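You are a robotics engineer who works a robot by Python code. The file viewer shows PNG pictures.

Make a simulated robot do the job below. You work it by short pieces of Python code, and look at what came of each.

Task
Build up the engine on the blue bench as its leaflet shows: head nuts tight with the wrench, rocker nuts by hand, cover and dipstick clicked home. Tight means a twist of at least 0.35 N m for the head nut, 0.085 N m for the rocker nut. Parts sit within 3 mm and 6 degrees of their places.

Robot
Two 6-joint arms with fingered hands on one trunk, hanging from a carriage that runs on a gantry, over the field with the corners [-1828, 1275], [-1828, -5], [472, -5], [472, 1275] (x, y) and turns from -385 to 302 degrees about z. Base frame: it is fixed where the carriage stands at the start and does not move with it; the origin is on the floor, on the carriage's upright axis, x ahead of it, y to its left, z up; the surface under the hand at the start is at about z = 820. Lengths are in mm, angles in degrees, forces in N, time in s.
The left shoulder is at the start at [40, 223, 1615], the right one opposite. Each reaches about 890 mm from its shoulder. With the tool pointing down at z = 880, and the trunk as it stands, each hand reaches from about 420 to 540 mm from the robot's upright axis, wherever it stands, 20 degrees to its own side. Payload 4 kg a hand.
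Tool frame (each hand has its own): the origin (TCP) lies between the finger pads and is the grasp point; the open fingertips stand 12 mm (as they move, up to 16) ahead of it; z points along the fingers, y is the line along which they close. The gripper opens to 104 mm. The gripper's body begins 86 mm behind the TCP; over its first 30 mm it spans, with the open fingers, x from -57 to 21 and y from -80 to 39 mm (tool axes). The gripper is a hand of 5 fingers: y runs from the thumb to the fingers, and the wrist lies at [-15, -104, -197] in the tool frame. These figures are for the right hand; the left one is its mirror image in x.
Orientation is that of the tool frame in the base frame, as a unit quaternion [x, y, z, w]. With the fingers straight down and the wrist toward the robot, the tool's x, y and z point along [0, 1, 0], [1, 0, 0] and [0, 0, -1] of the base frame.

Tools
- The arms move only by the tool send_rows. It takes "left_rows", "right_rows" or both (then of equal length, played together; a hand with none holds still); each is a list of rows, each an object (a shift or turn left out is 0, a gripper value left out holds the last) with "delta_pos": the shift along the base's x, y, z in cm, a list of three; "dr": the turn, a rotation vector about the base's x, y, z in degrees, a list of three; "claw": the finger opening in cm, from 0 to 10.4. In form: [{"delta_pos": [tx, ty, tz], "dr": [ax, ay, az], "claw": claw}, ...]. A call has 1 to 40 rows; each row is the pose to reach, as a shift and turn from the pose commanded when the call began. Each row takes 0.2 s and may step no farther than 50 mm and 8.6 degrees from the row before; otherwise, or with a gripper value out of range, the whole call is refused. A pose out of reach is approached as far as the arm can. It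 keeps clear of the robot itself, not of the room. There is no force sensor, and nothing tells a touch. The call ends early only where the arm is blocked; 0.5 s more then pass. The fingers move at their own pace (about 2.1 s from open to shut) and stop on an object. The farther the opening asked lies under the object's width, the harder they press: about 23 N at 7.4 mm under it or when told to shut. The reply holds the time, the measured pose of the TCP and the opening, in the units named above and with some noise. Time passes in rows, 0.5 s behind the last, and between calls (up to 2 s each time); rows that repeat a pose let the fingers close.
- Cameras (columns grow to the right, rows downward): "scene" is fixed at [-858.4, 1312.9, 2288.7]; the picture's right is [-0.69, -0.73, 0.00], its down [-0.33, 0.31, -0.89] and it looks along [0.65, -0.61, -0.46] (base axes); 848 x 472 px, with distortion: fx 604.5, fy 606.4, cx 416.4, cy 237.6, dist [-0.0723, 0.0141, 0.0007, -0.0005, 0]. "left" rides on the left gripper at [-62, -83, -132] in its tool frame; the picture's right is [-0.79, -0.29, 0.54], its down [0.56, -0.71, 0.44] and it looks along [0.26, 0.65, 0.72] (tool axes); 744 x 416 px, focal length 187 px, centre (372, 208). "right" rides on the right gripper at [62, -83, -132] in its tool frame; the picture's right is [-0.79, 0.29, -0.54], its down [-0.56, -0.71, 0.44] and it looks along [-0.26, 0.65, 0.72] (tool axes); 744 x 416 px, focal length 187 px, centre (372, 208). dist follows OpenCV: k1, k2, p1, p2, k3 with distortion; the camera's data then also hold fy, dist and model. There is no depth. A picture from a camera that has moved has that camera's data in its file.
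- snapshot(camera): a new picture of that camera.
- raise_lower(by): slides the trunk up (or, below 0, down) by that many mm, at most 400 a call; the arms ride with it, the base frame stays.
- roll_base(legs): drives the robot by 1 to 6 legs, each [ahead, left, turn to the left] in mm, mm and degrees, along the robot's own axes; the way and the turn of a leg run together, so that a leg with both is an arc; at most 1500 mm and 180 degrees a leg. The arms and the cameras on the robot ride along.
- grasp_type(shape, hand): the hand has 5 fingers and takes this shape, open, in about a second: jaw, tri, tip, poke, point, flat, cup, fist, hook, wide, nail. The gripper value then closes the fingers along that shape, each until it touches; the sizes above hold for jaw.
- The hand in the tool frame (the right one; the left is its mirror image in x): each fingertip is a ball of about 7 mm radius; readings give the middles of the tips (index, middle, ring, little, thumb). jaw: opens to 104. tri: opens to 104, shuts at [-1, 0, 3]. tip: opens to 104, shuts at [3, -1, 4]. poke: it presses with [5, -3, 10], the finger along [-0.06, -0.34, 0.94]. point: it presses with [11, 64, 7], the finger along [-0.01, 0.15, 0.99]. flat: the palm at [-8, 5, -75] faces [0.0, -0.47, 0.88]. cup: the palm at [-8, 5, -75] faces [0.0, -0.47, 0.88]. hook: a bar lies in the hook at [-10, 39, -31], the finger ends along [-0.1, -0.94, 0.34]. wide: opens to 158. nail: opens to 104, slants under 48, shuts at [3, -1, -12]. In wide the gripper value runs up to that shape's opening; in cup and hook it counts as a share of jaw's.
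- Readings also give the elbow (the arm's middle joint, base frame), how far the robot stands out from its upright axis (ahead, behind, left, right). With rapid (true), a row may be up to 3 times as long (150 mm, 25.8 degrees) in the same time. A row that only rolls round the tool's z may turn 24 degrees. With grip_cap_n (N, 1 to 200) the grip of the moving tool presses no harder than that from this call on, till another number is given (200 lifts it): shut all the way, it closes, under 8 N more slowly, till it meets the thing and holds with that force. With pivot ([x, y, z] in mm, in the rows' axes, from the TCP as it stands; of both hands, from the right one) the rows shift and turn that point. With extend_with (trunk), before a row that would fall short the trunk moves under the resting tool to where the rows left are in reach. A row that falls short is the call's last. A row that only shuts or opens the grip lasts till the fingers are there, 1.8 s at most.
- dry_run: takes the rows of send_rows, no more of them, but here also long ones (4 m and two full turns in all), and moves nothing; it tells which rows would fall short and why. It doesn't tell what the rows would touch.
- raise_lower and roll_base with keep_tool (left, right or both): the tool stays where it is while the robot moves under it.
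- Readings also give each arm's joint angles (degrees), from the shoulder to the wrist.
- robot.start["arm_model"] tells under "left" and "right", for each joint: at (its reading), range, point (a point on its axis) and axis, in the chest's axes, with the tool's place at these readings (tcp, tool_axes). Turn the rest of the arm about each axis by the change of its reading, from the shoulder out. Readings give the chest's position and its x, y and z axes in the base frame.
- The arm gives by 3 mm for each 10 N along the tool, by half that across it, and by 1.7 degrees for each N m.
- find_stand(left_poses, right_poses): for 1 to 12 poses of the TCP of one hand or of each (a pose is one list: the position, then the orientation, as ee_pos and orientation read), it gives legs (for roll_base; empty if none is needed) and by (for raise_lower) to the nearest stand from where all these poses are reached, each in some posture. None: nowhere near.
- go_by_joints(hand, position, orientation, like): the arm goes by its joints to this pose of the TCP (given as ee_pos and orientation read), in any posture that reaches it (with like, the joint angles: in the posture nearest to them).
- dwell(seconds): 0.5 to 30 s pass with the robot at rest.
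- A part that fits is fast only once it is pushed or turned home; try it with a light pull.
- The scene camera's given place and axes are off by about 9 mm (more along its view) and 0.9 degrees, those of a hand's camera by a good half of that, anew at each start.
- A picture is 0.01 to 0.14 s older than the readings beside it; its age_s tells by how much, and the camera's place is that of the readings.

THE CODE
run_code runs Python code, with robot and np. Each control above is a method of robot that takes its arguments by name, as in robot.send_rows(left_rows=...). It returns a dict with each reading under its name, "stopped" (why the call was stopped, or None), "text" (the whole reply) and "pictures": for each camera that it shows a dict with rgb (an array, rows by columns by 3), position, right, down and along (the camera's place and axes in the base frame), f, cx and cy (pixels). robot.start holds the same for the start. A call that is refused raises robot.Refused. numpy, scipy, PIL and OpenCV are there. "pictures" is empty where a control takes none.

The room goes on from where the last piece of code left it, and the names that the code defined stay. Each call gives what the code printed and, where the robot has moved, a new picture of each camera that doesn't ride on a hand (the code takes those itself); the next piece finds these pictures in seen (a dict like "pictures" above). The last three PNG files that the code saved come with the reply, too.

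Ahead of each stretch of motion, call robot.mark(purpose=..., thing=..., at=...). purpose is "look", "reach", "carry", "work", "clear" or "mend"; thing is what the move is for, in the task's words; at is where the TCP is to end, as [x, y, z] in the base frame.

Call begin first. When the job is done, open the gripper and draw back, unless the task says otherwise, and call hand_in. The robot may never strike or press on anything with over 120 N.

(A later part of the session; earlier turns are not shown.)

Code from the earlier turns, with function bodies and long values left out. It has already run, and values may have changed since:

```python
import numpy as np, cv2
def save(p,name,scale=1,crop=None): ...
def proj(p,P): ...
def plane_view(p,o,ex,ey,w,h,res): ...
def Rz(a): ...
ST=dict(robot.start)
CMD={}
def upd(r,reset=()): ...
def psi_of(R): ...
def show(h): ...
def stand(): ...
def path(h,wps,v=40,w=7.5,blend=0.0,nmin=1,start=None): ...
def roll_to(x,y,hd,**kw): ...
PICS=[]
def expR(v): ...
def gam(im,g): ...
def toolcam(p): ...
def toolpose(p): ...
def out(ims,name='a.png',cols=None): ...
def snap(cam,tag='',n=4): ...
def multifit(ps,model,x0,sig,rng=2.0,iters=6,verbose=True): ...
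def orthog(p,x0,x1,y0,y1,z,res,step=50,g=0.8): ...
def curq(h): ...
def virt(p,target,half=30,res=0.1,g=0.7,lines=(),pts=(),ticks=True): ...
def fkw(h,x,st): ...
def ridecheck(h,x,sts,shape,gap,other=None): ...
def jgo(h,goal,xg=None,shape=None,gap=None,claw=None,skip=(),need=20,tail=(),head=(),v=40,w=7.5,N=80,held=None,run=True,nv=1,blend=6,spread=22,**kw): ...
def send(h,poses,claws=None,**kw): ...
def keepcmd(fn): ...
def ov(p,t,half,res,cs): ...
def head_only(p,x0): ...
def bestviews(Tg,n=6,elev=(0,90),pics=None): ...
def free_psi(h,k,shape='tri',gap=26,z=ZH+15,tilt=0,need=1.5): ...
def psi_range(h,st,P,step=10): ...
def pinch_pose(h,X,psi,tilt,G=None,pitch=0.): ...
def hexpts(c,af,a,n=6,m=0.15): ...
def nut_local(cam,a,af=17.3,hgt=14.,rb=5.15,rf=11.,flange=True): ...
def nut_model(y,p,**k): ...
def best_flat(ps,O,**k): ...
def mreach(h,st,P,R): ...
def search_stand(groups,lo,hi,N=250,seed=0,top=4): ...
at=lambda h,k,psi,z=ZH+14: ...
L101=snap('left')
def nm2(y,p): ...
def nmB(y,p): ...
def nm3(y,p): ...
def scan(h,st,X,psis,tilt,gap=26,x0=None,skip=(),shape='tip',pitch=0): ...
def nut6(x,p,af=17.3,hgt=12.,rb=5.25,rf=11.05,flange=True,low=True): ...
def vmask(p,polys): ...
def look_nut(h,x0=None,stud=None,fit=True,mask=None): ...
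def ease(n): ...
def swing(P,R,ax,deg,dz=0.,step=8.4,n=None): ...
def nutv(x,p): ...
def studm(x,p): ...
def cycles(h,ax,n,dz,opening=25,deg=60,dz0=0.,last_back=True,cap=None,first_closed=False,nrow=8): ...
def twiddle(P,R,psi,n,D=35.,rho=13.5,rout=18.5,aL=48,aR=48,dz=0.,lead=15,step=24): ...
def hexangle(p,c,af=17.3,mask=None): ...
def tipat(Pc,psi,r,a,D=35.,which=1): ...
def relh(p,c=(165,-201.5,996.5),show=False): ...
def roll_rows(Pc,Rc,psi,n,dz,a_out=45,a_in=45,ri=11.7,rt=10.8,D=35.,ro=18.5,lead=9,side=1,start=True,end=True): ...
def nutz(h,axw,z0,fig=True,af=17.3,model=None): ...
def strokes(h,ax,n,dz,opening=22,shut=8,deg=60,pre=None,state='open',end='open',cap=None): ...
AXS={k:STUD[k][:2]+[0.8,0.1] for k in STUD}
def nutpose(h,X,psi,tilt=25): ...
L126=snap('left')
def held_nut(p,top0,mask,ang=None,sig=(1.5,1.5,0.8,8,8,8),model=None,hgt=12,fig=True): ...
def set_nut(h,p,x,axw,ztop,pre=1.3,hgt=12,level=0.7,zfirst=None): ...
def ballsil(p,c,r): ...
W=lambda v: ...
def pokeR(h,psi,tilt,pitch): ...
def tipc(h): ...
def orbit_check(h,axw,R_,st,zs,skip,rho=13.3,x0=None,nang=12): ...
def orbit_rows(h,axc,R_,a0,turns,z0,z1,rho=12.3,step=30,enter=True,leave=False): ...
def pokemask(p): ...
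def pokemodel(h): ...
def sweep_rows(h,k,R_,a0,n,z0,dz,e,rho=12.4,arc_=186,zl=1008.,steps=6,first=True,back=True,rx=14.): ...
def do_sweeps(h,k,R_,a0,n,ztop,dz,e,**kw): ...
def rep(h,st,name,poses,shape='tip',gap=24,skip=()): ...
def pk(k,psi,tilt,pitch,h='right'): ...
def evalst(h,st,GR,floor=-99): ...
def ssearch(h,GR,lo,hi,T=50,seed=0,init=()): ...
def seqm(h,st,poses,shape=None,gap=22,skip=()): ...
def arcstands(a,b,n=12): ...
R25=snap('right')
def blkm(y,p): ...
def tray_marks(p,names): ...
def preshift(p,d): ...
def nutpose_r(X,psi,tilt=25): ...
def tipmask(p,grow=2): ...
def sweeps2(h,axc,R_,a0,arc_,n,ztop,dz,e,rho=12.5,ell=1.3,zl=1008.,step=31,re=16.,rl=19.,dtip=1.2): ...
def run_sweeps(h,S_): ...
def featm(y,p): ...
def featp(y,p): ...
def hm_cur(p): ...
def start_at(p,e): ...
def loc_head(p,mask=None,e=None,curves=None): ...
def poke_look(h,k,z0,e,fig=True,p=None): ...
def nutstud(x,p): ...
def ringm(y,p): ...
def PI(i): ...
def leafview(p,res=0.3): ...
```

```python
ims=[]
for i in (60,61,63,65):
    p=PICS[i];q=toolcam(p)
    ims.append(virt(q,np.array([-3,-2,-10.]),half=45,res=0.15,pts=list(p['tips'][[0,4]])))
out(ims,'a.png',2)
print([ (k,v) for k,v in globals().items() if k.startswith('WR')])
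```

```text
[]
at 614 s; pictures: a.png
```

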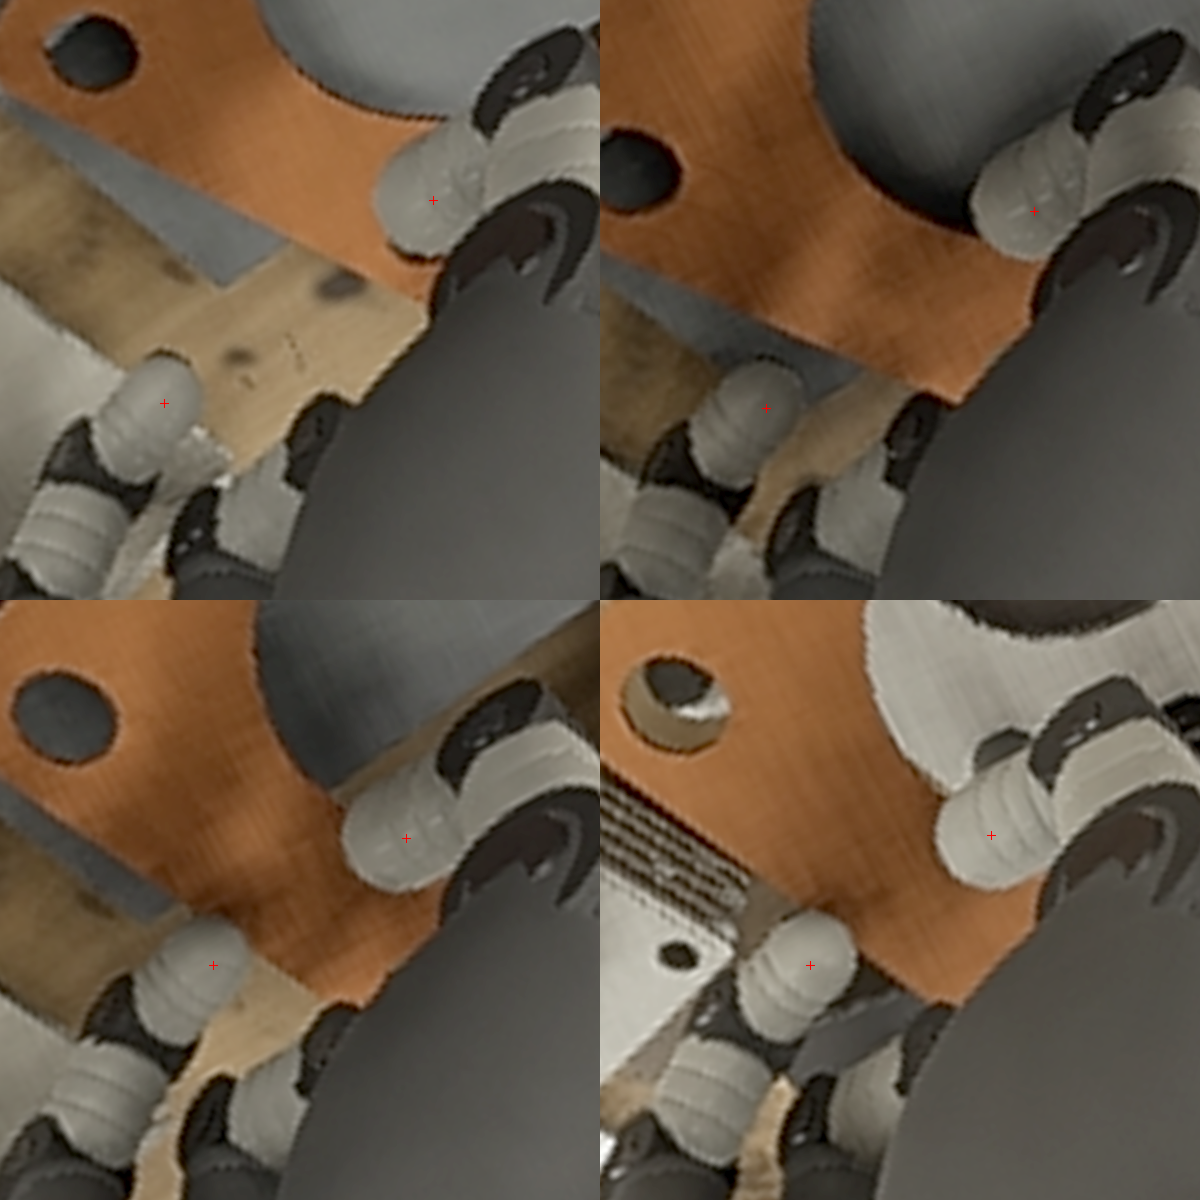

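```python
GW=np.array([3.2,-1,-8.]);LEV=81.4
def wpose(ax,phi,z=987.,lev=LEV,r=0):
    u=np.array([np.cos(np.radians(phi)),np.sin(np.radians(phi))])
    return pinch_pose('right',np.r_[np.array(ax)+u*(lev+r),z],phi+90,0,G=GW)
PHI={'FR':[150.3,210.3,90.3+0],'BR':[176.5,236.5],'FL':[89.8,29.8,-30.2],'BL':[3.5,-56.5]}
def wseq(k,phi,turn=35): return [wpose(AXS[k],phi,r=25)]+[wpose(AXS[k],phi-d) for d in (0,turn/2,turn)]
PICK=[pinch_pose('right',[-244.3,-273,z],180,0,G=GW) for z in (860,824)]
GRW={k:[('%s%.0f'%(k,f),wseq(k,f),()) for f in v] for k,v in PHI.items()}
lo=[-500,0,-200,1350];hi=[472,450,20,1650]
r1=ssearch('right',GRW,lo,hi,T=50)
```

```text
591 tries
20.9 [  96.  255.  -39. 1556.] [21. 21. 25. 21.] ['FR210', 'BR176', 'FL-30', 'BL-56']
19.8 [ 102.  240.  -38. 1573.] [20. 20. 27. 22.] ['FR210', 'BR176', 'FL-30', 'BL-56']
19.6 [ 146.  247.  -47. 1554.] [22. 20. 20. 21.] ['FR210', 'BR176', 'FL-30', 'BL-56']
19.6 [ 122.  239.  -41. 1572.] [20. 20. 26. 22.] ['FR210', 'BR176', 'FL-30', 'BL-56']
at 614 s; pictures: none, as the robot has not moved
```

```python
G2=dict(GRW);G2['pick']=[('pick',PICK,('table',))]
r2=ssearch('right',G2,lo,hi,T=50,init=[r1[0][1]])
r3=ssearch('right',{'pick':G2['pick']},[-100,100,-130,1400],[430,400,-40,1600],T=15)
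for k in PHI:
    for f in PHI[k]: rep('right',tuple(r1[0][1]),'%s %.0f'%(k,f),wseq(k,f),gap=16)
```

```text
687 tries
19.3 [  37.  272.  -38. 1498.] [20. 24. 19. 22. 21.] ['FR210', 'BR236', 'FL-30', 'BL-56', 'pick']
17.3 [  23.  269.  -35. 1498.] [20. 22. 21. 23. 17.] ['FR210', 'BR236', 'FL-30', 'BL-56', 'pick']
17.3 [   6.  287.  -37. 1470.] [20. 28. 17. 21. 18.] ['FR210', 'BR236', 'FL-30', 'BL-56', 'pick']
16.9 [  21.  280.  -40. 1498.] [17. 31. 19. 17. 20.] ['FR210', 'BR236', 'FL-30', 'BL-56', 'pick']
1269 tries
31.8 [ 321.  100.  -72. 1400.] [32.] ['pick']
31.8 [ 315.  100.  -71. 1400.] [32.] ['pick']
31.8 [ 313.  112.  -71. 1400.] [32.] ['pick']
31.8 [ 309.  107.  -70. 1406.] [32.] ['pick']
FR 150 m 5 [ -22.   -6.  102.  -35. -103.  127.] (52.7, 'head', 'thumb')
FR 210 m 21 [-40.  12. 109. -30. -63.  90.] (35.9, 'nutBR', 'index')
FR 90 m -94 [  -2.   -1.   93.    3. -115.  172.] (26.7, 'plug', 'thumb')
BR 176 m 21 [-24.   9. 102. -27. -89. 109.] (19.9, 'nutFR', 'thumb')
BR 236 m 30 [-36.  33. 100. -11. -44.  74.] (33.9, 'head', 'indextip')
FL 90 m -90 [  10.   -8.   78.   -2. -115.  172.] (54.0, 'head', 'thumb')
FL 30 m -25 [  15.   11.   76.   45. -105. -108.] (53.9, 'head', 'thumb')
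FL -30 m 25 [ -3.  26.  91.  57. -66. -58.] (-6.8, 'nutBL', 'thumb')
BL 4 m 10 [ 22.  21.  61.  57. -89. -97.] (39.2, 'head', 'thumb')
BL -56 m 38 [ -4.  32.  86.  53. -51. -35.] (31.4, 'head', 'thumb')
at 614 s; pictures: none, as the robot has not moved
```

```python
s0=tuple(r2[0][1])
rep('right',s0,'pick',PICK,skip=('table',))
for k in PHI:
    for f in PHI[k]: rep('right',s0,'%s %.0f'%(k,f),wseq(k,f),gap=16)
G3=dict(G2);G3['FL']=[('FL%.0f'%f,wseq('FL',f),()) for f in (29.8,89.8)]
r4=ssearch('right',G3,lo,hi,T=60,init=[r2[0][1]])
G4={k:v for k,v in G3.items() if k!='pick'}
r5=ssearch('right',G4,lo,hi,T=40,init=[r2[0][1],r1[0][1]])
```

```text
pick m 21 [-16.  31.  63.  15. -81. 148.] (79.6, 'cover', 'camera')
FR 150 m 1 [ -14.  -10.  106.  -41. -113.  120.] (52.7, 'head', 'thumb')
FR 210 m 20 [-32.   9. 118. -29. -77.  80.] (35.9, 'nutBR', 'index')
FR 90 m -147 [   7.   -5.   96.   -2. -115.  172.] (26.7, 'plug', 'thumb')
BR 176 m 14 [ -16.    7.  108.  -30. -101.  102.] (19.9, 'nutFR', 'thumb')
BR 236 m 34 [-31.  35. 110.  -5. -59.  70.] (33.9, 'head', 'indextip')
FL 90 m -126 [  19.  -11.   77.   -5. -115.  172.] (54.0, 'head', 'thumb')
FL 30 m -60 [  23.    9.   76.   45. -110. -102.] (53.9, 'head', 'thumb')
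FL -30 m 19 [  4.  24.  94.  52. -73. -50.] (-6.8, 'nutBL', 'thumb')
BL 4 m 5 [ 29.  20.  62.  54. -93. -91.] (39.2, 'head', 'thumb')
BL -56 m 36 [  3.  31.  90.  47. -59. -27.] (31.4, 'head', 'thumb')
476 tries
11.2 [-318.   95.   20. 1553.] [11. 13. 13. 12. 11.] ['FR210', 'BR236', 'FL30', 'BL-56', 'pick']
9.9 [-323.  102.   20. 1547.] [10. 12. 12. 12. 12.] ['FR210', 'BR236', 'FL30', 'BL-56', 'pick']
9.9 [-297.  101.   20. 1558.] [12. 10. 18. 12. 10.] ['FR210', 'BR236', 'FL30', 'BL4', 'pick']
9.7 [-330.   73.   20. 1547.] [10. 16. 12. 16. 14.] ['FR210', 'BR236', 'FL30', 'BL-56', 'pick']
359 tries
14.9 [  33.  210.  -17. 1639.] [15. 19. 15. 16.] ['FR210', 'BR176', 'FL30', 'BL4']
14.4 [  52.  208.  -19. 1648.] [15. 19. 15. 14.] ['FR210', 'BR176', 'FL30', 'BL4']
14.3 [ -45.  233.  -14. 1616.] [17. 21. 14. 15.] ['FR210', 'BR176', 'FL30', 'BL-56']
14.1 [  12.  212.  -22. 1637.] [14. 16. 14. 18.] ['FR210', 'BR176', 'FL30', 'BL-56']
at 614 s; pictures: none, as the robot has not moved
```

```python
S_W=(37.,268.,-37.,stand()[3])
for k,f in (('FR',210.3),('BR',236.5),('BR',176.5),('FL',-30.2),('BL',-56.5)): rep('right',S_W,'%s %.0f'%(k,f),wseq(k,f),gap=16)
PRE=pinch_pose('right',[-244.3,-273,900],180,0,G=GW)
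rep('right',S_W,'pick',[PRE]+PICK,skip=('table',))
m,xpre=mreach('right',S_W,*PRE);print(m,xpre,curq('right'))
goal=fkw('right',xpre,stand());print(goal[0],psi_of(goal[1]))
sts=arcstands(stand(),S_W)
print(ridecheck('right',xpre,sts,'tip',40),ridecheck('left',curq('left'),sts,'tip',20))
P0,R0=CMD['right']
ps=jgo('right',goal,xg=xpre,shape='tip',gap=14,head=[(P0+[-14,10,22],R0)],skip=('nutFR','studFR'),run=False,need=15)
```

```text
FR 210 m 21 [-34.   9. 119. -29. -77.  81.] (35.9, 'nutBR', 'index')
BR 236 m 32 [-33.  36. 112.  -5. -59.  73.] (33.9, 'head', 'indextip')
BR 176 m 13 [ -17.    7.  109.  -29. -102.  102.] (19.9, 'nutFR', 'thumb')
FL -30 m 19 [  3.  26.  96.  53. -73. -48.] (-6.8, 'nutBL', 'thumb')
BL -56 m 36 [  1.  32.  92.  47. -58. -25.] (31.4, 'head', 'thumb')
pick m 13 [-18.  31.  65.  16. -82. 149.] (79.6, 'cover', 'camera')
13.181052590036643 [-31.4  42.4  88.2  28.2 -91.5 158.8] [-40.8  47.4 104.4 -17.8 -48.3 103.9]
[-74.8 -15.4 892. ] 138.917742856742
(60.0, 'table', 'thumbtip') (439.3, 'table', 'indextip')
plan (15.7, (30.7, 'head', 'thumbtip'), 0) {'margin': 13.2, 'clear': (22.9, 'head', 'thumbtip', 0), 'jump': 10, 'n': 16, 'x': array([-31.4,  42.4,  88.2,  28.2, -91.5, 158.8])}
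at 614 s; pictures: none, as the robot has not moved
```

```python
robot.mark(purpose='clear',thing='head nut',at=[float(v) for v in goal[0]])
send('right',ps);show('right')
robot.mark(purpose='reach',thing='wrench',at=[-244,-273,900])
upd(robot.grasp_type(shape='nail',hand='right'))
keepcmd(lambda:roll_to(*S_W[:3]))
show('right');print(CMD['right'][0],ST['right_fingertips'],ST['right_finger_gap'])
R44=snap('right');save(R44,'a.png',2)
```

```text
right t 617.4 P [-76.3 -13.2 890.1] err [-1.5  2.2 -1.9] rerr [ 0.  -0.1  0.1] psi 139.0 tilt 0.1 gap 0.0 q [-31.6  42.4  88.   28.2 -91.2 158.5]
stand [  36.   267.8  -37.1 1493.1]
right t 621.0 P [-247.1 -267.8  891.4] err [-0.4  1.6 -0. ] rerr [0.1 0.1 0.3] psi 167.2 tilt 0.1 gap 99.2 q [-31.6  42.5  88.1  28.2 -91.2 158.5]
[-246.7 -269.4  891.4] [[11.2, 55.2, 4.4], [-10.4, -4.0, -47.0], [-26.4, -7.7, -55.0], [-41.9, -9.9, -62.1], [0.6, -59.6, 0.8]] 99.2
at 621 s; pictures: scene, a.png
```

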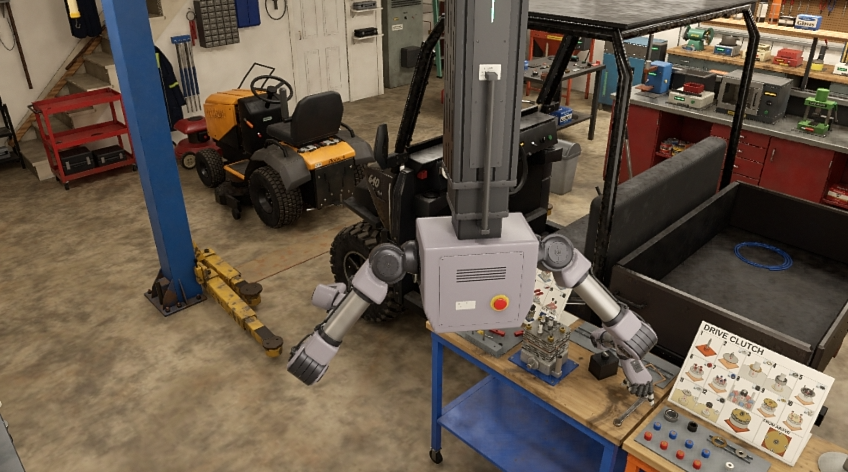

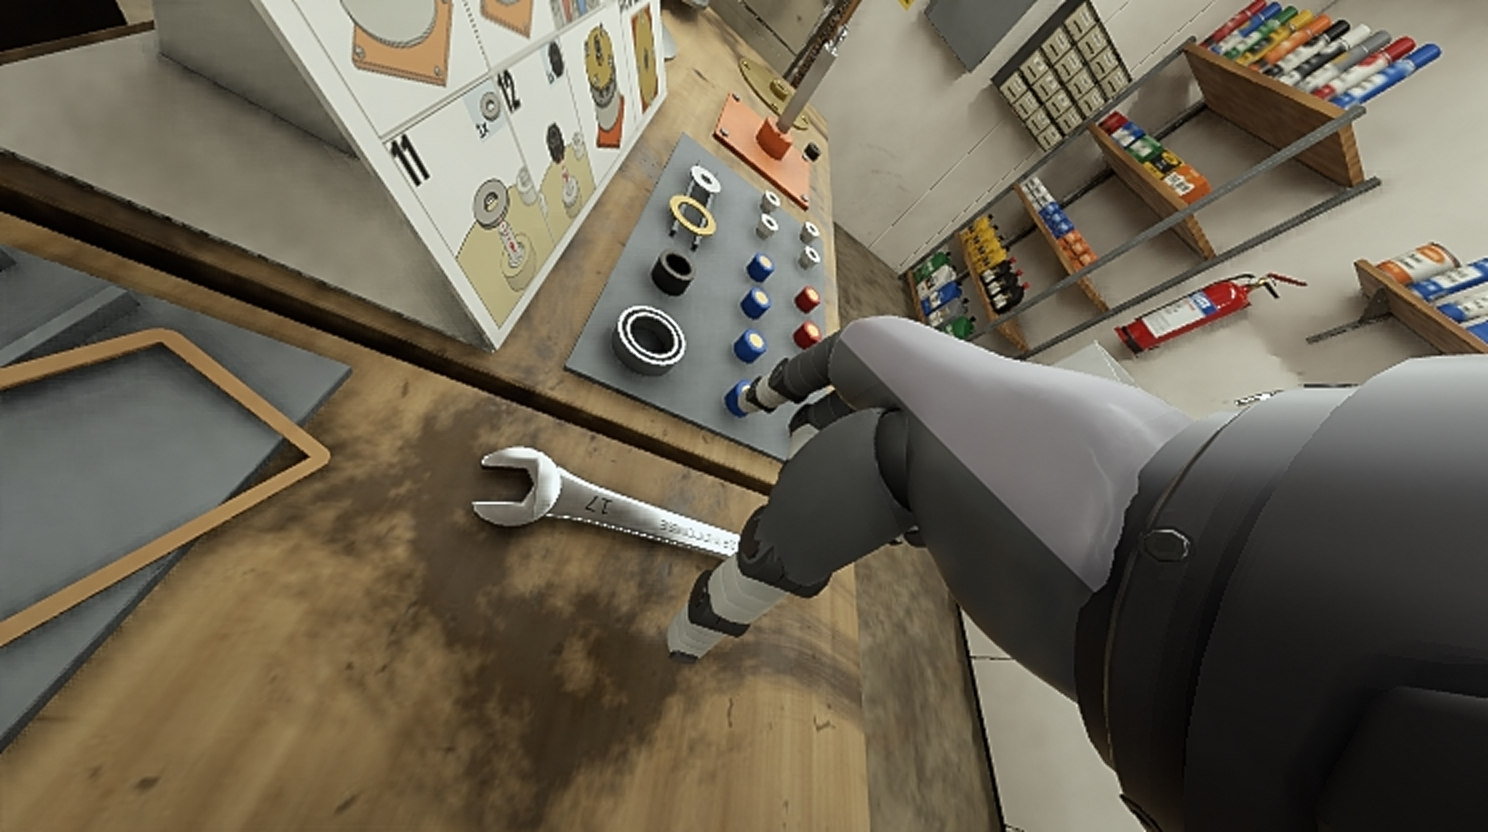

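```python
print(toolpose(R44)[0],R44['position'])
out([orthog(R44,-290,-200,-385,-235,826.5,0.15,step=10)],'a.png')
```

```text
[-248.8 -268.   890.6] [-178.3 -348.6 1028.9]
at 621 s; pictures: a.png
```

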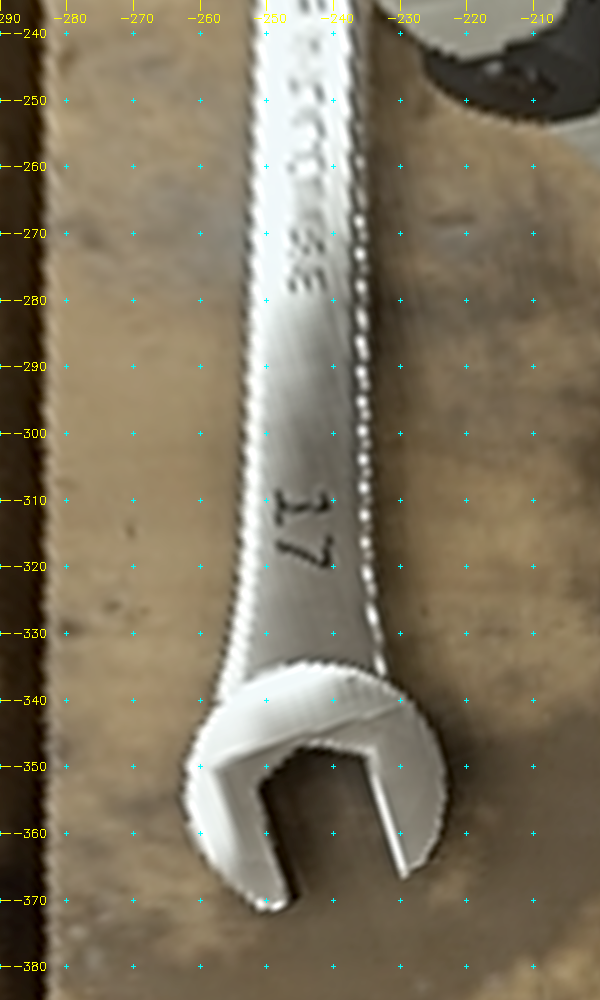

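```python
robot.mark(purpose='reach',thing='wrench',at=[-246,-269,816])
e=toolpose(R44)[0]-CMD['right'][0];print(e)
P1,R1=pinch_pose('right',[-244.2,-273,836],180,0,G=GW)
ps=path('right',[(P1-[-1.2,1.2,0],R1)],v=14,nmin=7)
send('right',ps,[28]*len(ps));show('right');print(ST['right_fingertips'])
R45=snap('right');print(toolpose(R45)[0])
out([orthog(R45,-290,-200,-385,-235,826.5,0.15,step=10),cv2.resize(virt(R45,np.array([-244,-273,826.]),half=45,res=0.15),(600,600)).repeat(2,0)[:1000]*0+np.vstack([virt(R45,np.array([-244,-273,826.]),half=45,res=0.15),np.zeros((400,600,3),np.uint8)])],'a.png')
```

```text
[-2.1  1.4 -0.8]
right t 623.5 P [-243.7 -268.   827.5] err [-0.4  2.9 -0.5] rerr [ 0.2 -0.   0.2] psi 167.2 tilt 0.2 gap 27.9 q [-20.2  32.5  69.6  17.4 -84.5 150.3]
[[7.8, 18.6, -11.8], [-10.4, -4.3, -47.8], [-26.0, -7.1, -55.9], [-41.9, -9.9, -62.1], [0.8, -22.0, -14.1]]
[-243.8 -269.   827.2]
at 624 s; pictures: scene, a.png
```

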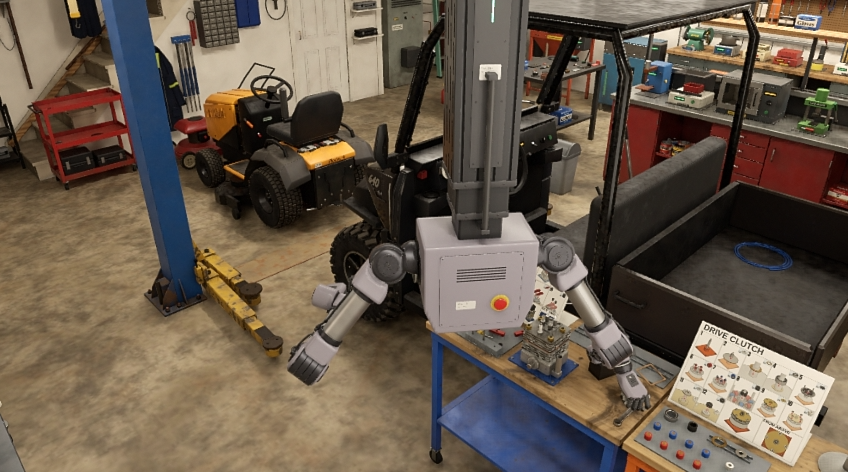

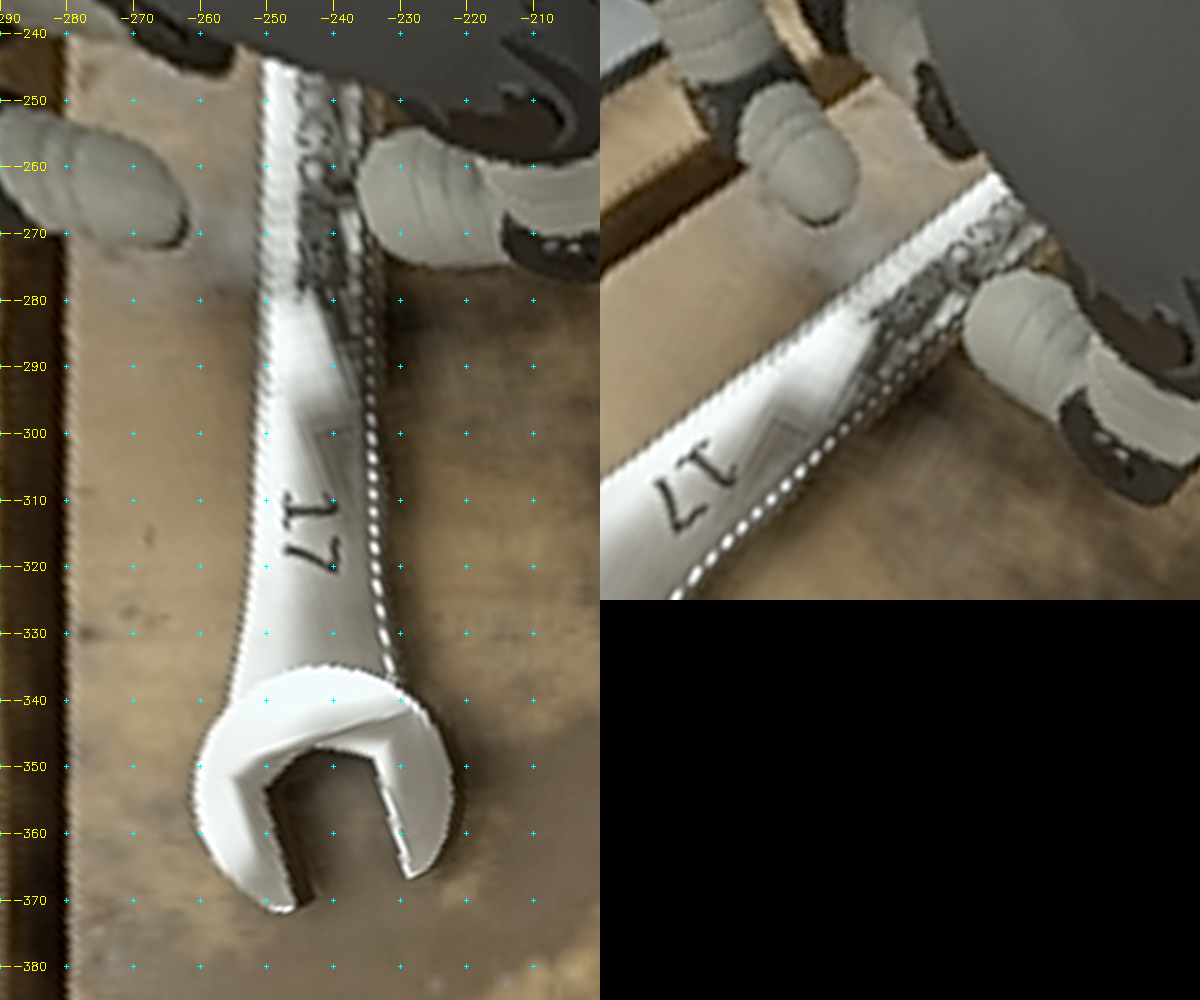

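```python
P0,R0=CMD['right'];Pd=P0+[0,0,814.6-827.3]
ps=path('right',[(Pd,R0)],v=5,nmin=4)
send('right',ps+[ps[-1]],[28]*len(ps)+[0],grip_cap_n=5);show('right');print(ST['right_fingertips'])
R46=snap('right');print(toolpose(R46)[0])
out([orthog(R46,-290,-200,-385,-235,826.5,0.15,step=10),np.vstack([virt(R46,np.array([-244,-273,826.]),half=45,res=0.15),np.zeros((400,600,3),np.uint8)])],'a.png')
```

```text
right t 626.0 P [-243.4 -268.8  814.6] err [-0.1  2.1 -0.7] rerr [ 0.2 -0.   0.2] psi 167.2 tilt 0.2 gap 13.7 q [-17.9  31.1  65.3  15.7 -82.4 149.2]
[[6.5, 11.1, -11.9], [-10.2, -4.1, -51.5], [-25.8, -7.3, -60.7], [-42.3, -9.7, -66.2], [0.4, -16.6, -14.2]]
[-245.  -268.1  814.7]
at 626 s; pictures: scene, a.png
```

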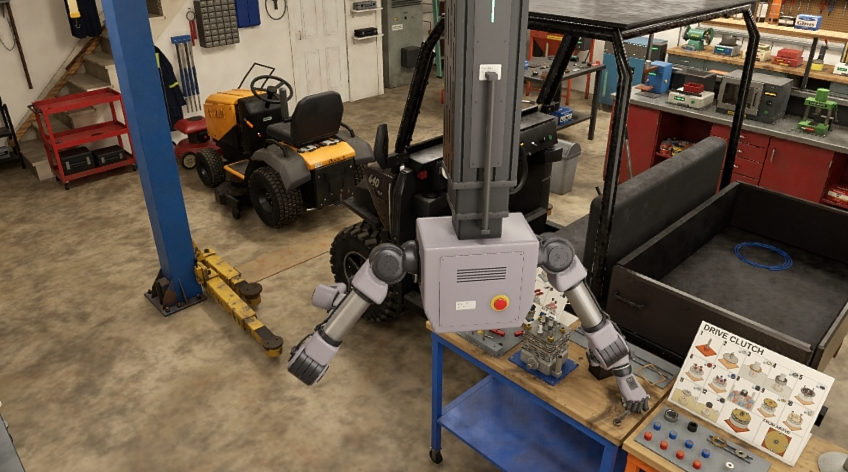

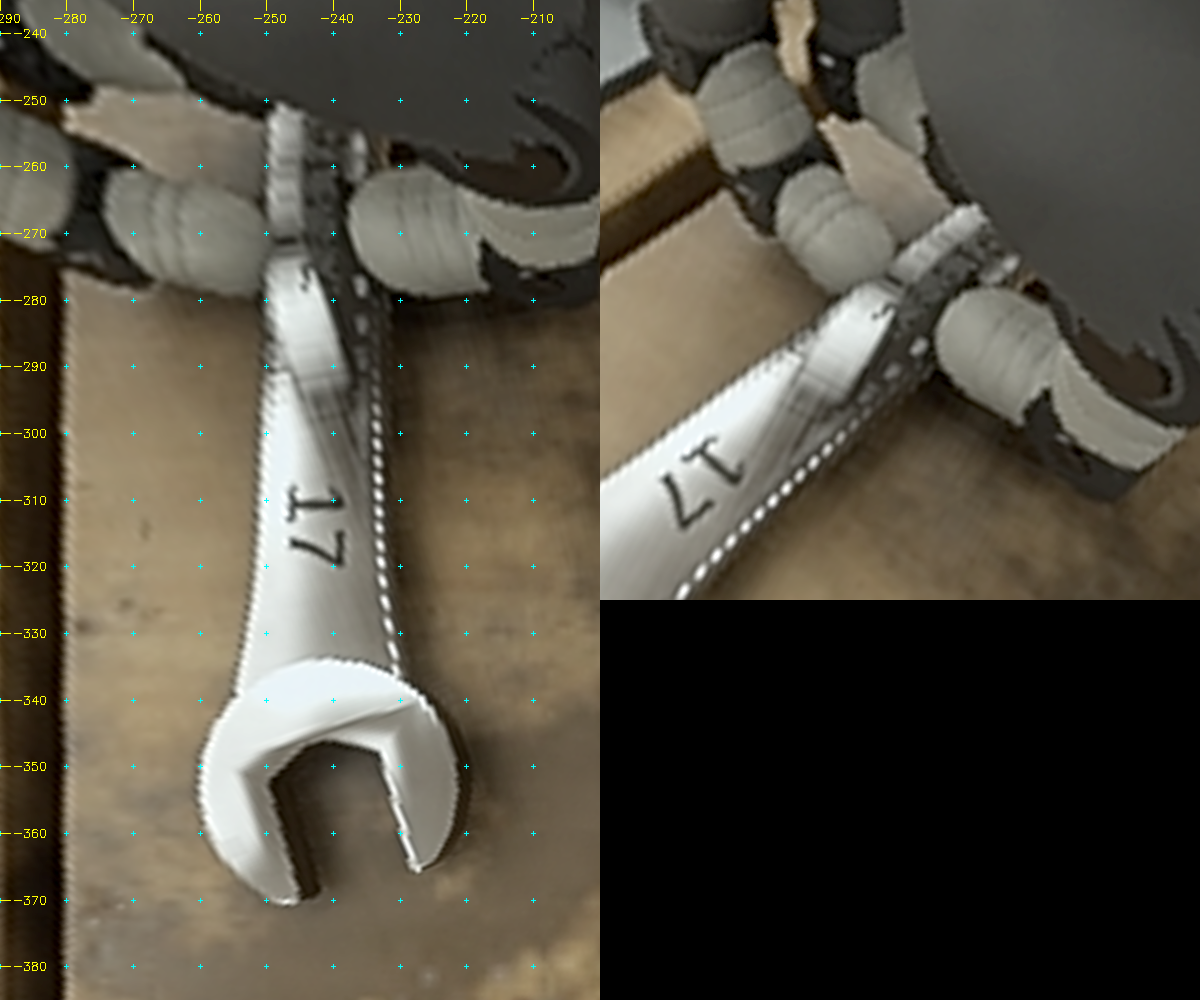

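```python
robot.mark(purpose='carry',thing='wrench',at=[-20,-250,985])
P0,R0=CMD['right']
send('right',[(P0,R0)]+[(P0+[0,0,z],R0) for z in (2,7,14,20,23)],[0]*6,grip_cap_n=16);show('right');print(ST['right_fingertips'])
R47=snap('right');print(toolpose(R47)[0])
a=virt(toolcam(R46),np.array([45,-12,-10.]),half=70,res=0.2);b=virt(toolcam(R47),np.array([45,-12,-10.]),half=70,res=0.2)
out([a,b],'a.png')
```

```text
right t 627.7 P [-243.  -268.2  837.7] err [ 0.3  2.7 -0.6] rerr [0.1 0.1 0.2] psi 167.2 tilt 0.1 gap 8.9 q [-21.7  33.8  72.5  18.7 -86.  151.2]
[[6.5, 10.0, -11.6], [-9.7, -3.5, -54.9], [-27.3, -5.9, -62.1], [-42.5, -8.1, -67.2], [0.3, -15.7, -11.8]]
[-244.9 -268.8  836.6]
at 628 s; pictures: scene, a.png
```

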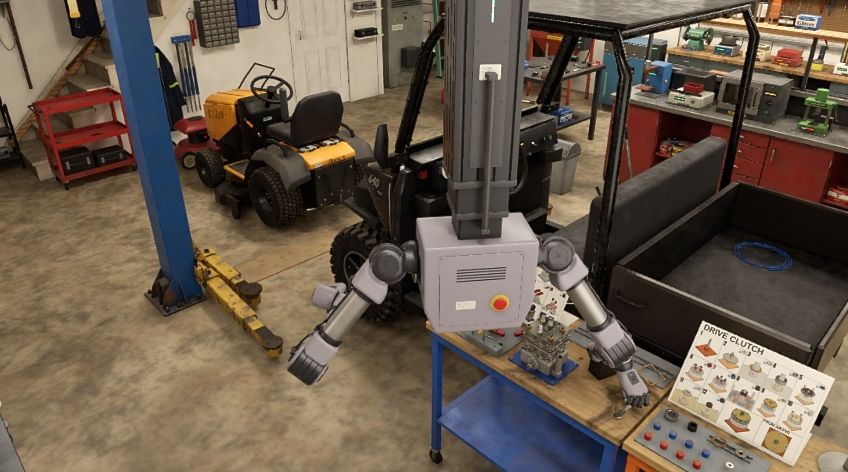

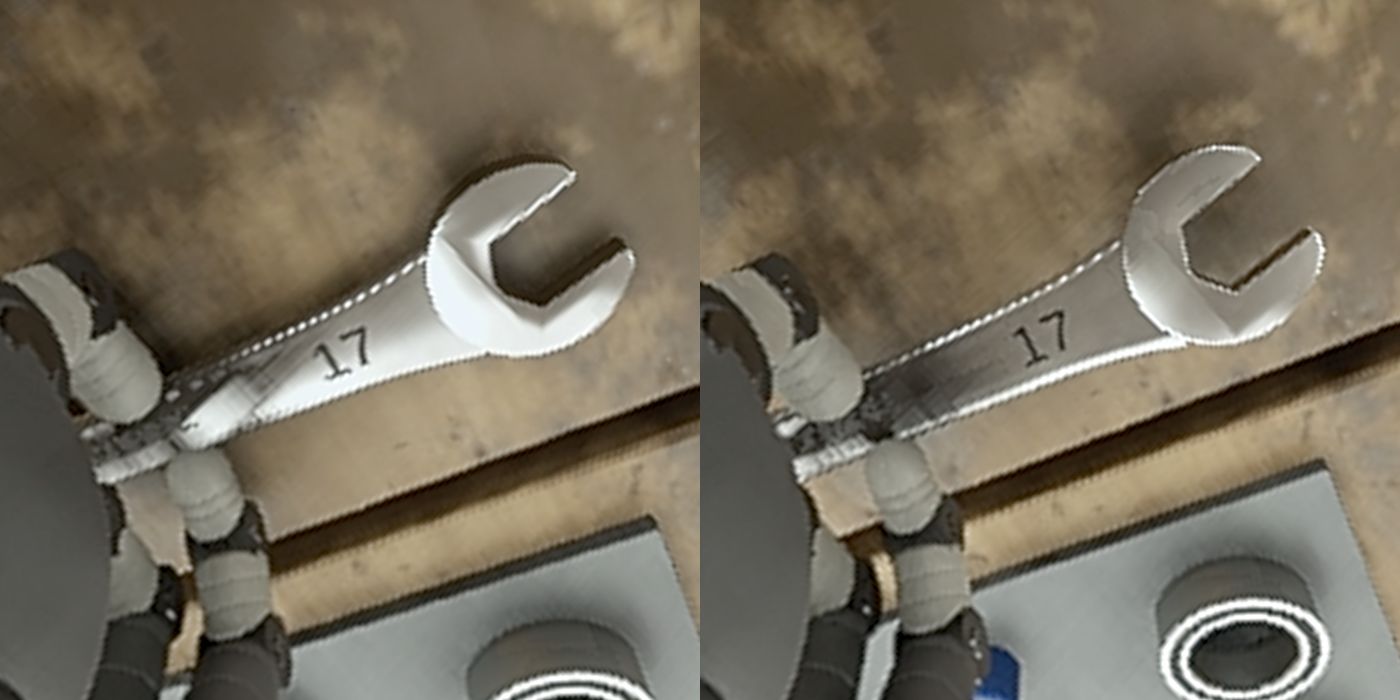

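```python
out([orthog(R45,-266,-216,-378,-328,826.5,0.05,step=5)],'a.png')
out([orthog(R46,-266,-216,-378,-328,826.5,0.05,step=5)],'b.png')
```

```text
at 628 s; pictures: a.png, b.png
```

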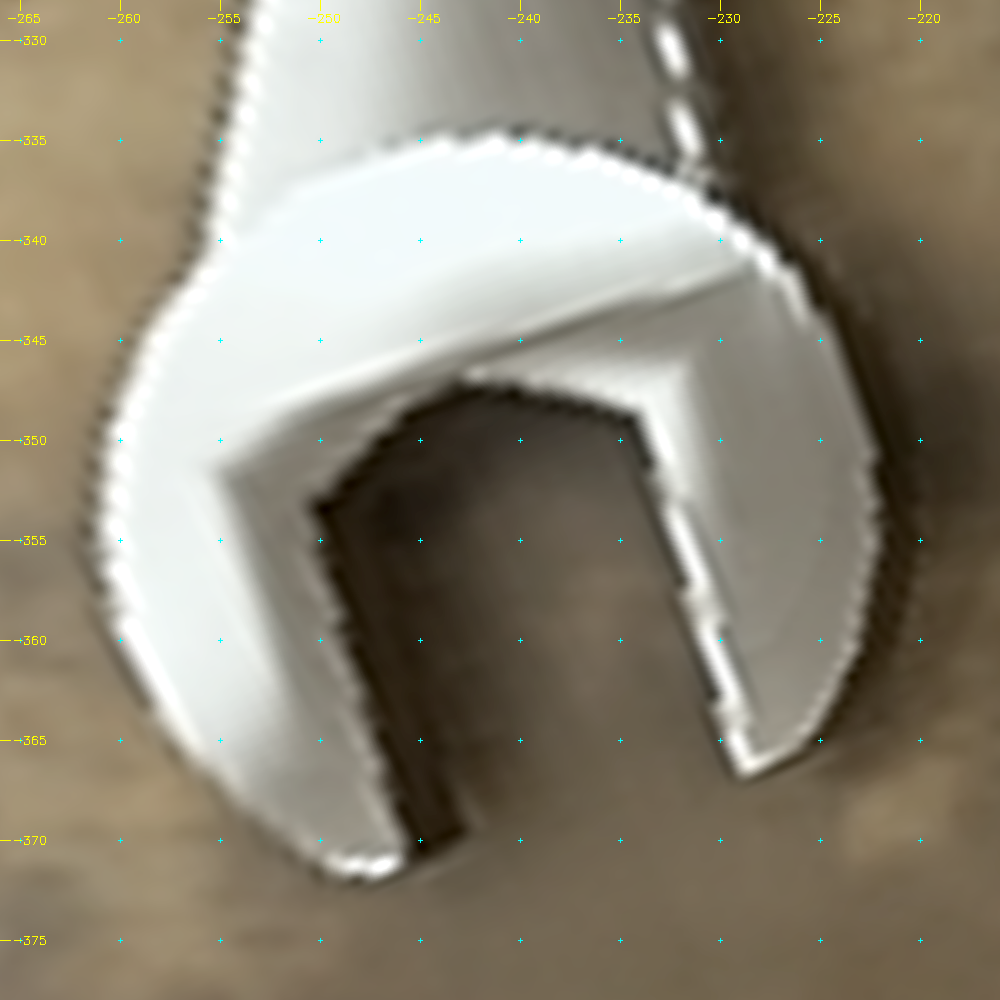

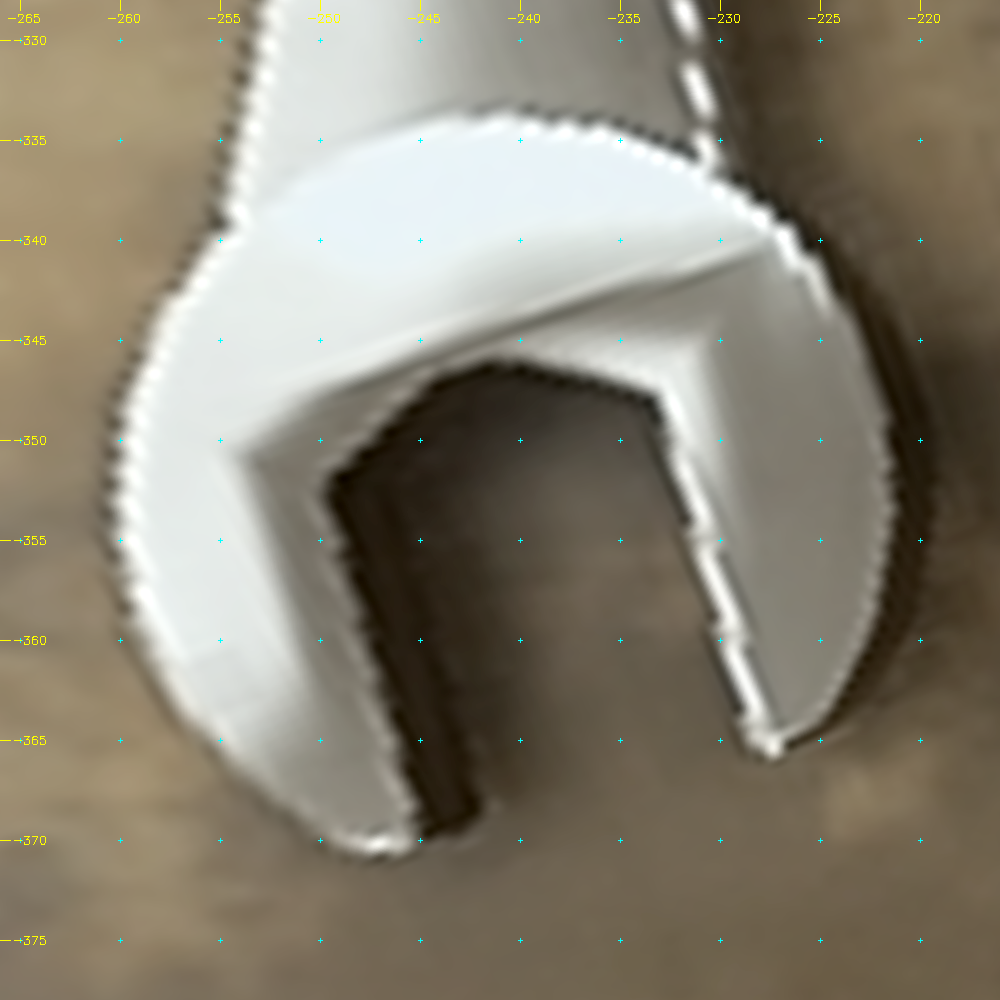

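```python
from scipy.interpolate import splprep,splev
W0=np.array([-240.2,-358.2,826.5])
def wpx(L): L=np.array(L,float);return np.c_[-266+0.05*L[:,0],-328-0.05*L[:,1],np.full(len(L),826.5)]-W0
def spl(P,n):
    t,_=splprep(P[:,:2].T,s=0,k=min(3,len(P)-1));q=np.array(splev(np.linspace(0.03,0.97,n),t)).T;return np.c_[q,np.full(n,P[0,2])]
def wpx2(L,z): L=np.array(L,float);return np.c_[-290+0.15*L[:,0],-235-0.15*L[:,1],np.full(len(L),z)]-W0
WM=[spl(wpx([(316,520),(402,840)]),12),spl(wpx([(644,430),(735,755)]),12),
    spl(wpx([(320,495),(400,408),(475,382),(630,412)]),10),
    spl(wpx([(195,280),(135,375),(100,510),(115,625),(175,735),(320,865)]),22),
    spl(wpx([(400,150),(490,135),(620,160),(770,250),(850,385),(880,510),(860,640),(800,745)]),30),
    spl(wpx2([(259,330),(256,420),(251,520),(243,620),(236,680)],826.5),20),
    spl(wpx2([(374,330),(376,420),(380,520),(388,620)],826.5),16)]
def wmod(x,p=None,M=None):
    R=expR([x[3],x[4],0])@Rz(x[5]);return [(c@R.T+x[:3],0) for c in (M or WM)]
# refine the model on R45 (each point moved to the strongest edge nearby)
x45=np.r_[W0,0,0,0];R45['mask']=None
for p in (R45,R46):
    p['mask']=None;x=multifit([p],wmod,x45,[2,2,2,3,3,3],rng=2.0)
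out([ov(R45,W0+[0,25,0],60,0.12,wmod(x45))],'a.png')
```

```text
fit [-240.32 -358.21  826.32   -1.41   -0.7     0.76] sd [0.33 0.07 0.69 0.62 0.74 0.33] med [0.21]
fit [-239.6  -357.15  826.28   -1.39   -0.57    0.7 ] sd [0.31 0.07 0.61 0.55 0.66 0.29] med [0.19]
at 628 s; pictures: a.png
```

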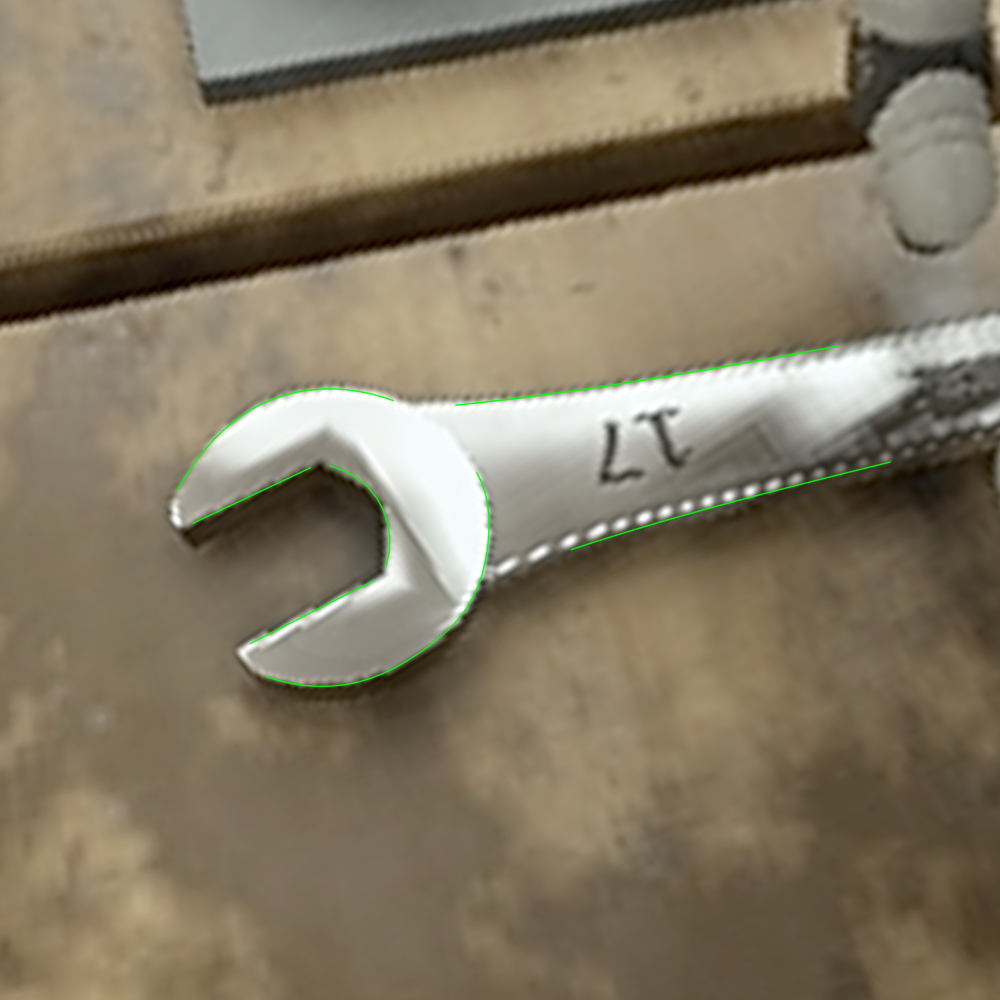

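```python
def refine_curve(p,C,rng=1.2,deg=2):
    g=p['rgb'].astype(np.float32);t=np.gradient(C,axis=0);t/=np.linalg.norm(t,axis=1)[:,None];n=np.c_[t[:,1],-t[:,0],0*t[:,0]]
    s=np.arange(-rng,rng+0.01,0.05);o=[]
    for X,N in zip(C,n):
        uv=proj(p,X+s[:,None]*N);d=uv[-1]-uv[0];d/=np.linalg.norm(d)
        a=(uv+0.5*d).astype(np.float32);b=(uv-0.5*d).astype(np.float32)
        m=np.linalg.norm(cv2.remap(g,a[None,:,0],a[None,:,1],cv2.INTER_CUBIC)[0]-cv2.remap(g,b[None,:,0],b[None,:,1],cv2.INTER_CUBIC)[0],axis=1)
        o.append(s[m.argmax()])
    o=np.array(o);u=np.linspace(-1,1,len(o));w=np.ones(len(o))
    for _ in range(5):
        c=np.polyfit(u,o,deg,w=w);w=1/np.sqrt(1+((o-np.polyval(c,u))/0.2)**2)
    print(np.round(np.polyval(c,[-1,0,1]),2),end=' ');return C+np.polyval(c,u)[:,None]*n
WM=[refine_curve(R45,c+W0,deg=1 if i<2 else 2)-W0 for i,c in enumerate(WM)];print()
for p in (R45,R46): x=multifit([p],wmod,x45,[2,2,2,3,3,3],rng=2.0)
x46=x
P46,Q46=toolpose(R46);WJ0=Q46.T@(x46[:3]-P46);print('jaw in tool at pinch',WJ0)
Pt,Rt=toolpose(R47);R47['mask']=None
best=None
for dz in (-4,-8,-12):
    x=multifit([R47],wmod,np.r_[Pt+Rt@WJ0+[0,0,dz],-dz*0.7,0,0],[3,3,5,6,8,3],rng=3.0)
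x=multifit([R47],wmod,x,[3,3,5,6,8,3],rng=1.2);print(Rt.T@(x[:3]-Pt))
out([ov(R47,x[:3]+[0,25,0],60,0.12,wmod(x))],'a.png')
```

```text
[0.2 0.2 0.2] [-0.2  0.   0.2] [0.4 0.2 0.2] [ 0.5 -0.2  0. ] [ 0.2 -0.   0.1] [ 0.5 -0.3  0.2] [0.3 0.4 0.5] 
fit [-240.27 -358.15  826.41   -0.23    0.03    0.08] sd [0.31 0.06 0.65 0.56 0.7  0.29] med [0.1]
fit [-239.47 -357.13  826.53   -0.58   -0.1     0.15] sd [0.29 0.06 0.58 0.51 0.64 0.27] med [0.11]
jaw in tool at pinch [ 85.5 -25.2 -12. ]
fit [-238.58 -357.87  841.55    0.13   10.14    1.75] sd [0.27 0.07 0.59 0.86 1.07 0.35] med [0.2]
fit [-238.71 -357.84  841.28   -0.17   10.37    1.84] sd [0.27 0.07 0.59 0.85 1.07 0.33] med [0.19]
fit [-238.79 -357.9   841.11    1.29   11.13    1.07] sd [0.25 0.07 0.57 0.85 1.08 0.33] med [0.2]
fit [-238.86 -357.9   840.96    1.36   11.25    1.03] sd [0.25 0.07 0.57 0.8  1.09 0.31] med [0.18]
[ 85.5 -25.7  -4.6]
at 628 s; pictures: a.png
```

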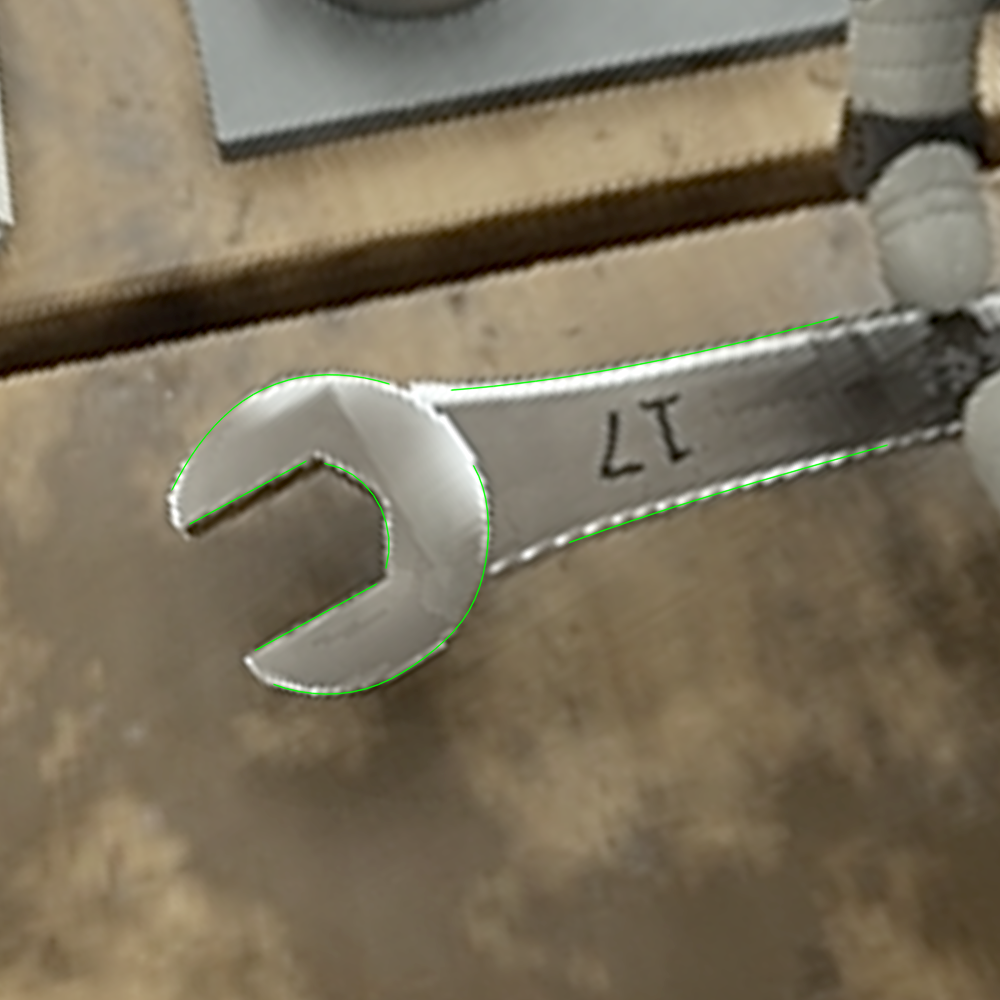

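```python
R48=snap('right');R48['mask']=None
Pt,Rt=toolpose(R48);x48=multifit([R48],wmod,np.r_[Pt+Rt@[85.5,-25.7,-4.6],x[3:]],[3,3,5,6,8,3],rng=1.2);print(Rt.T@(x48[:3]-Pt))
out([virt(toolcam(p),np.array([4,-3,-10.]),half=28,res=0.08,pts=list(p['tips'][[0,4]])) for p in (R45,R46,R47,R48)],'a.png',2)
```

```text
fit [-238.79 -357.9   841.08    0.64   11.      1.43] sd [0.26 0.07 0.58 0.83 1.09 0.32] med [0.18]
[ 85.5 -25.8  -4.7]
at 628 s; pictures: a.png
```

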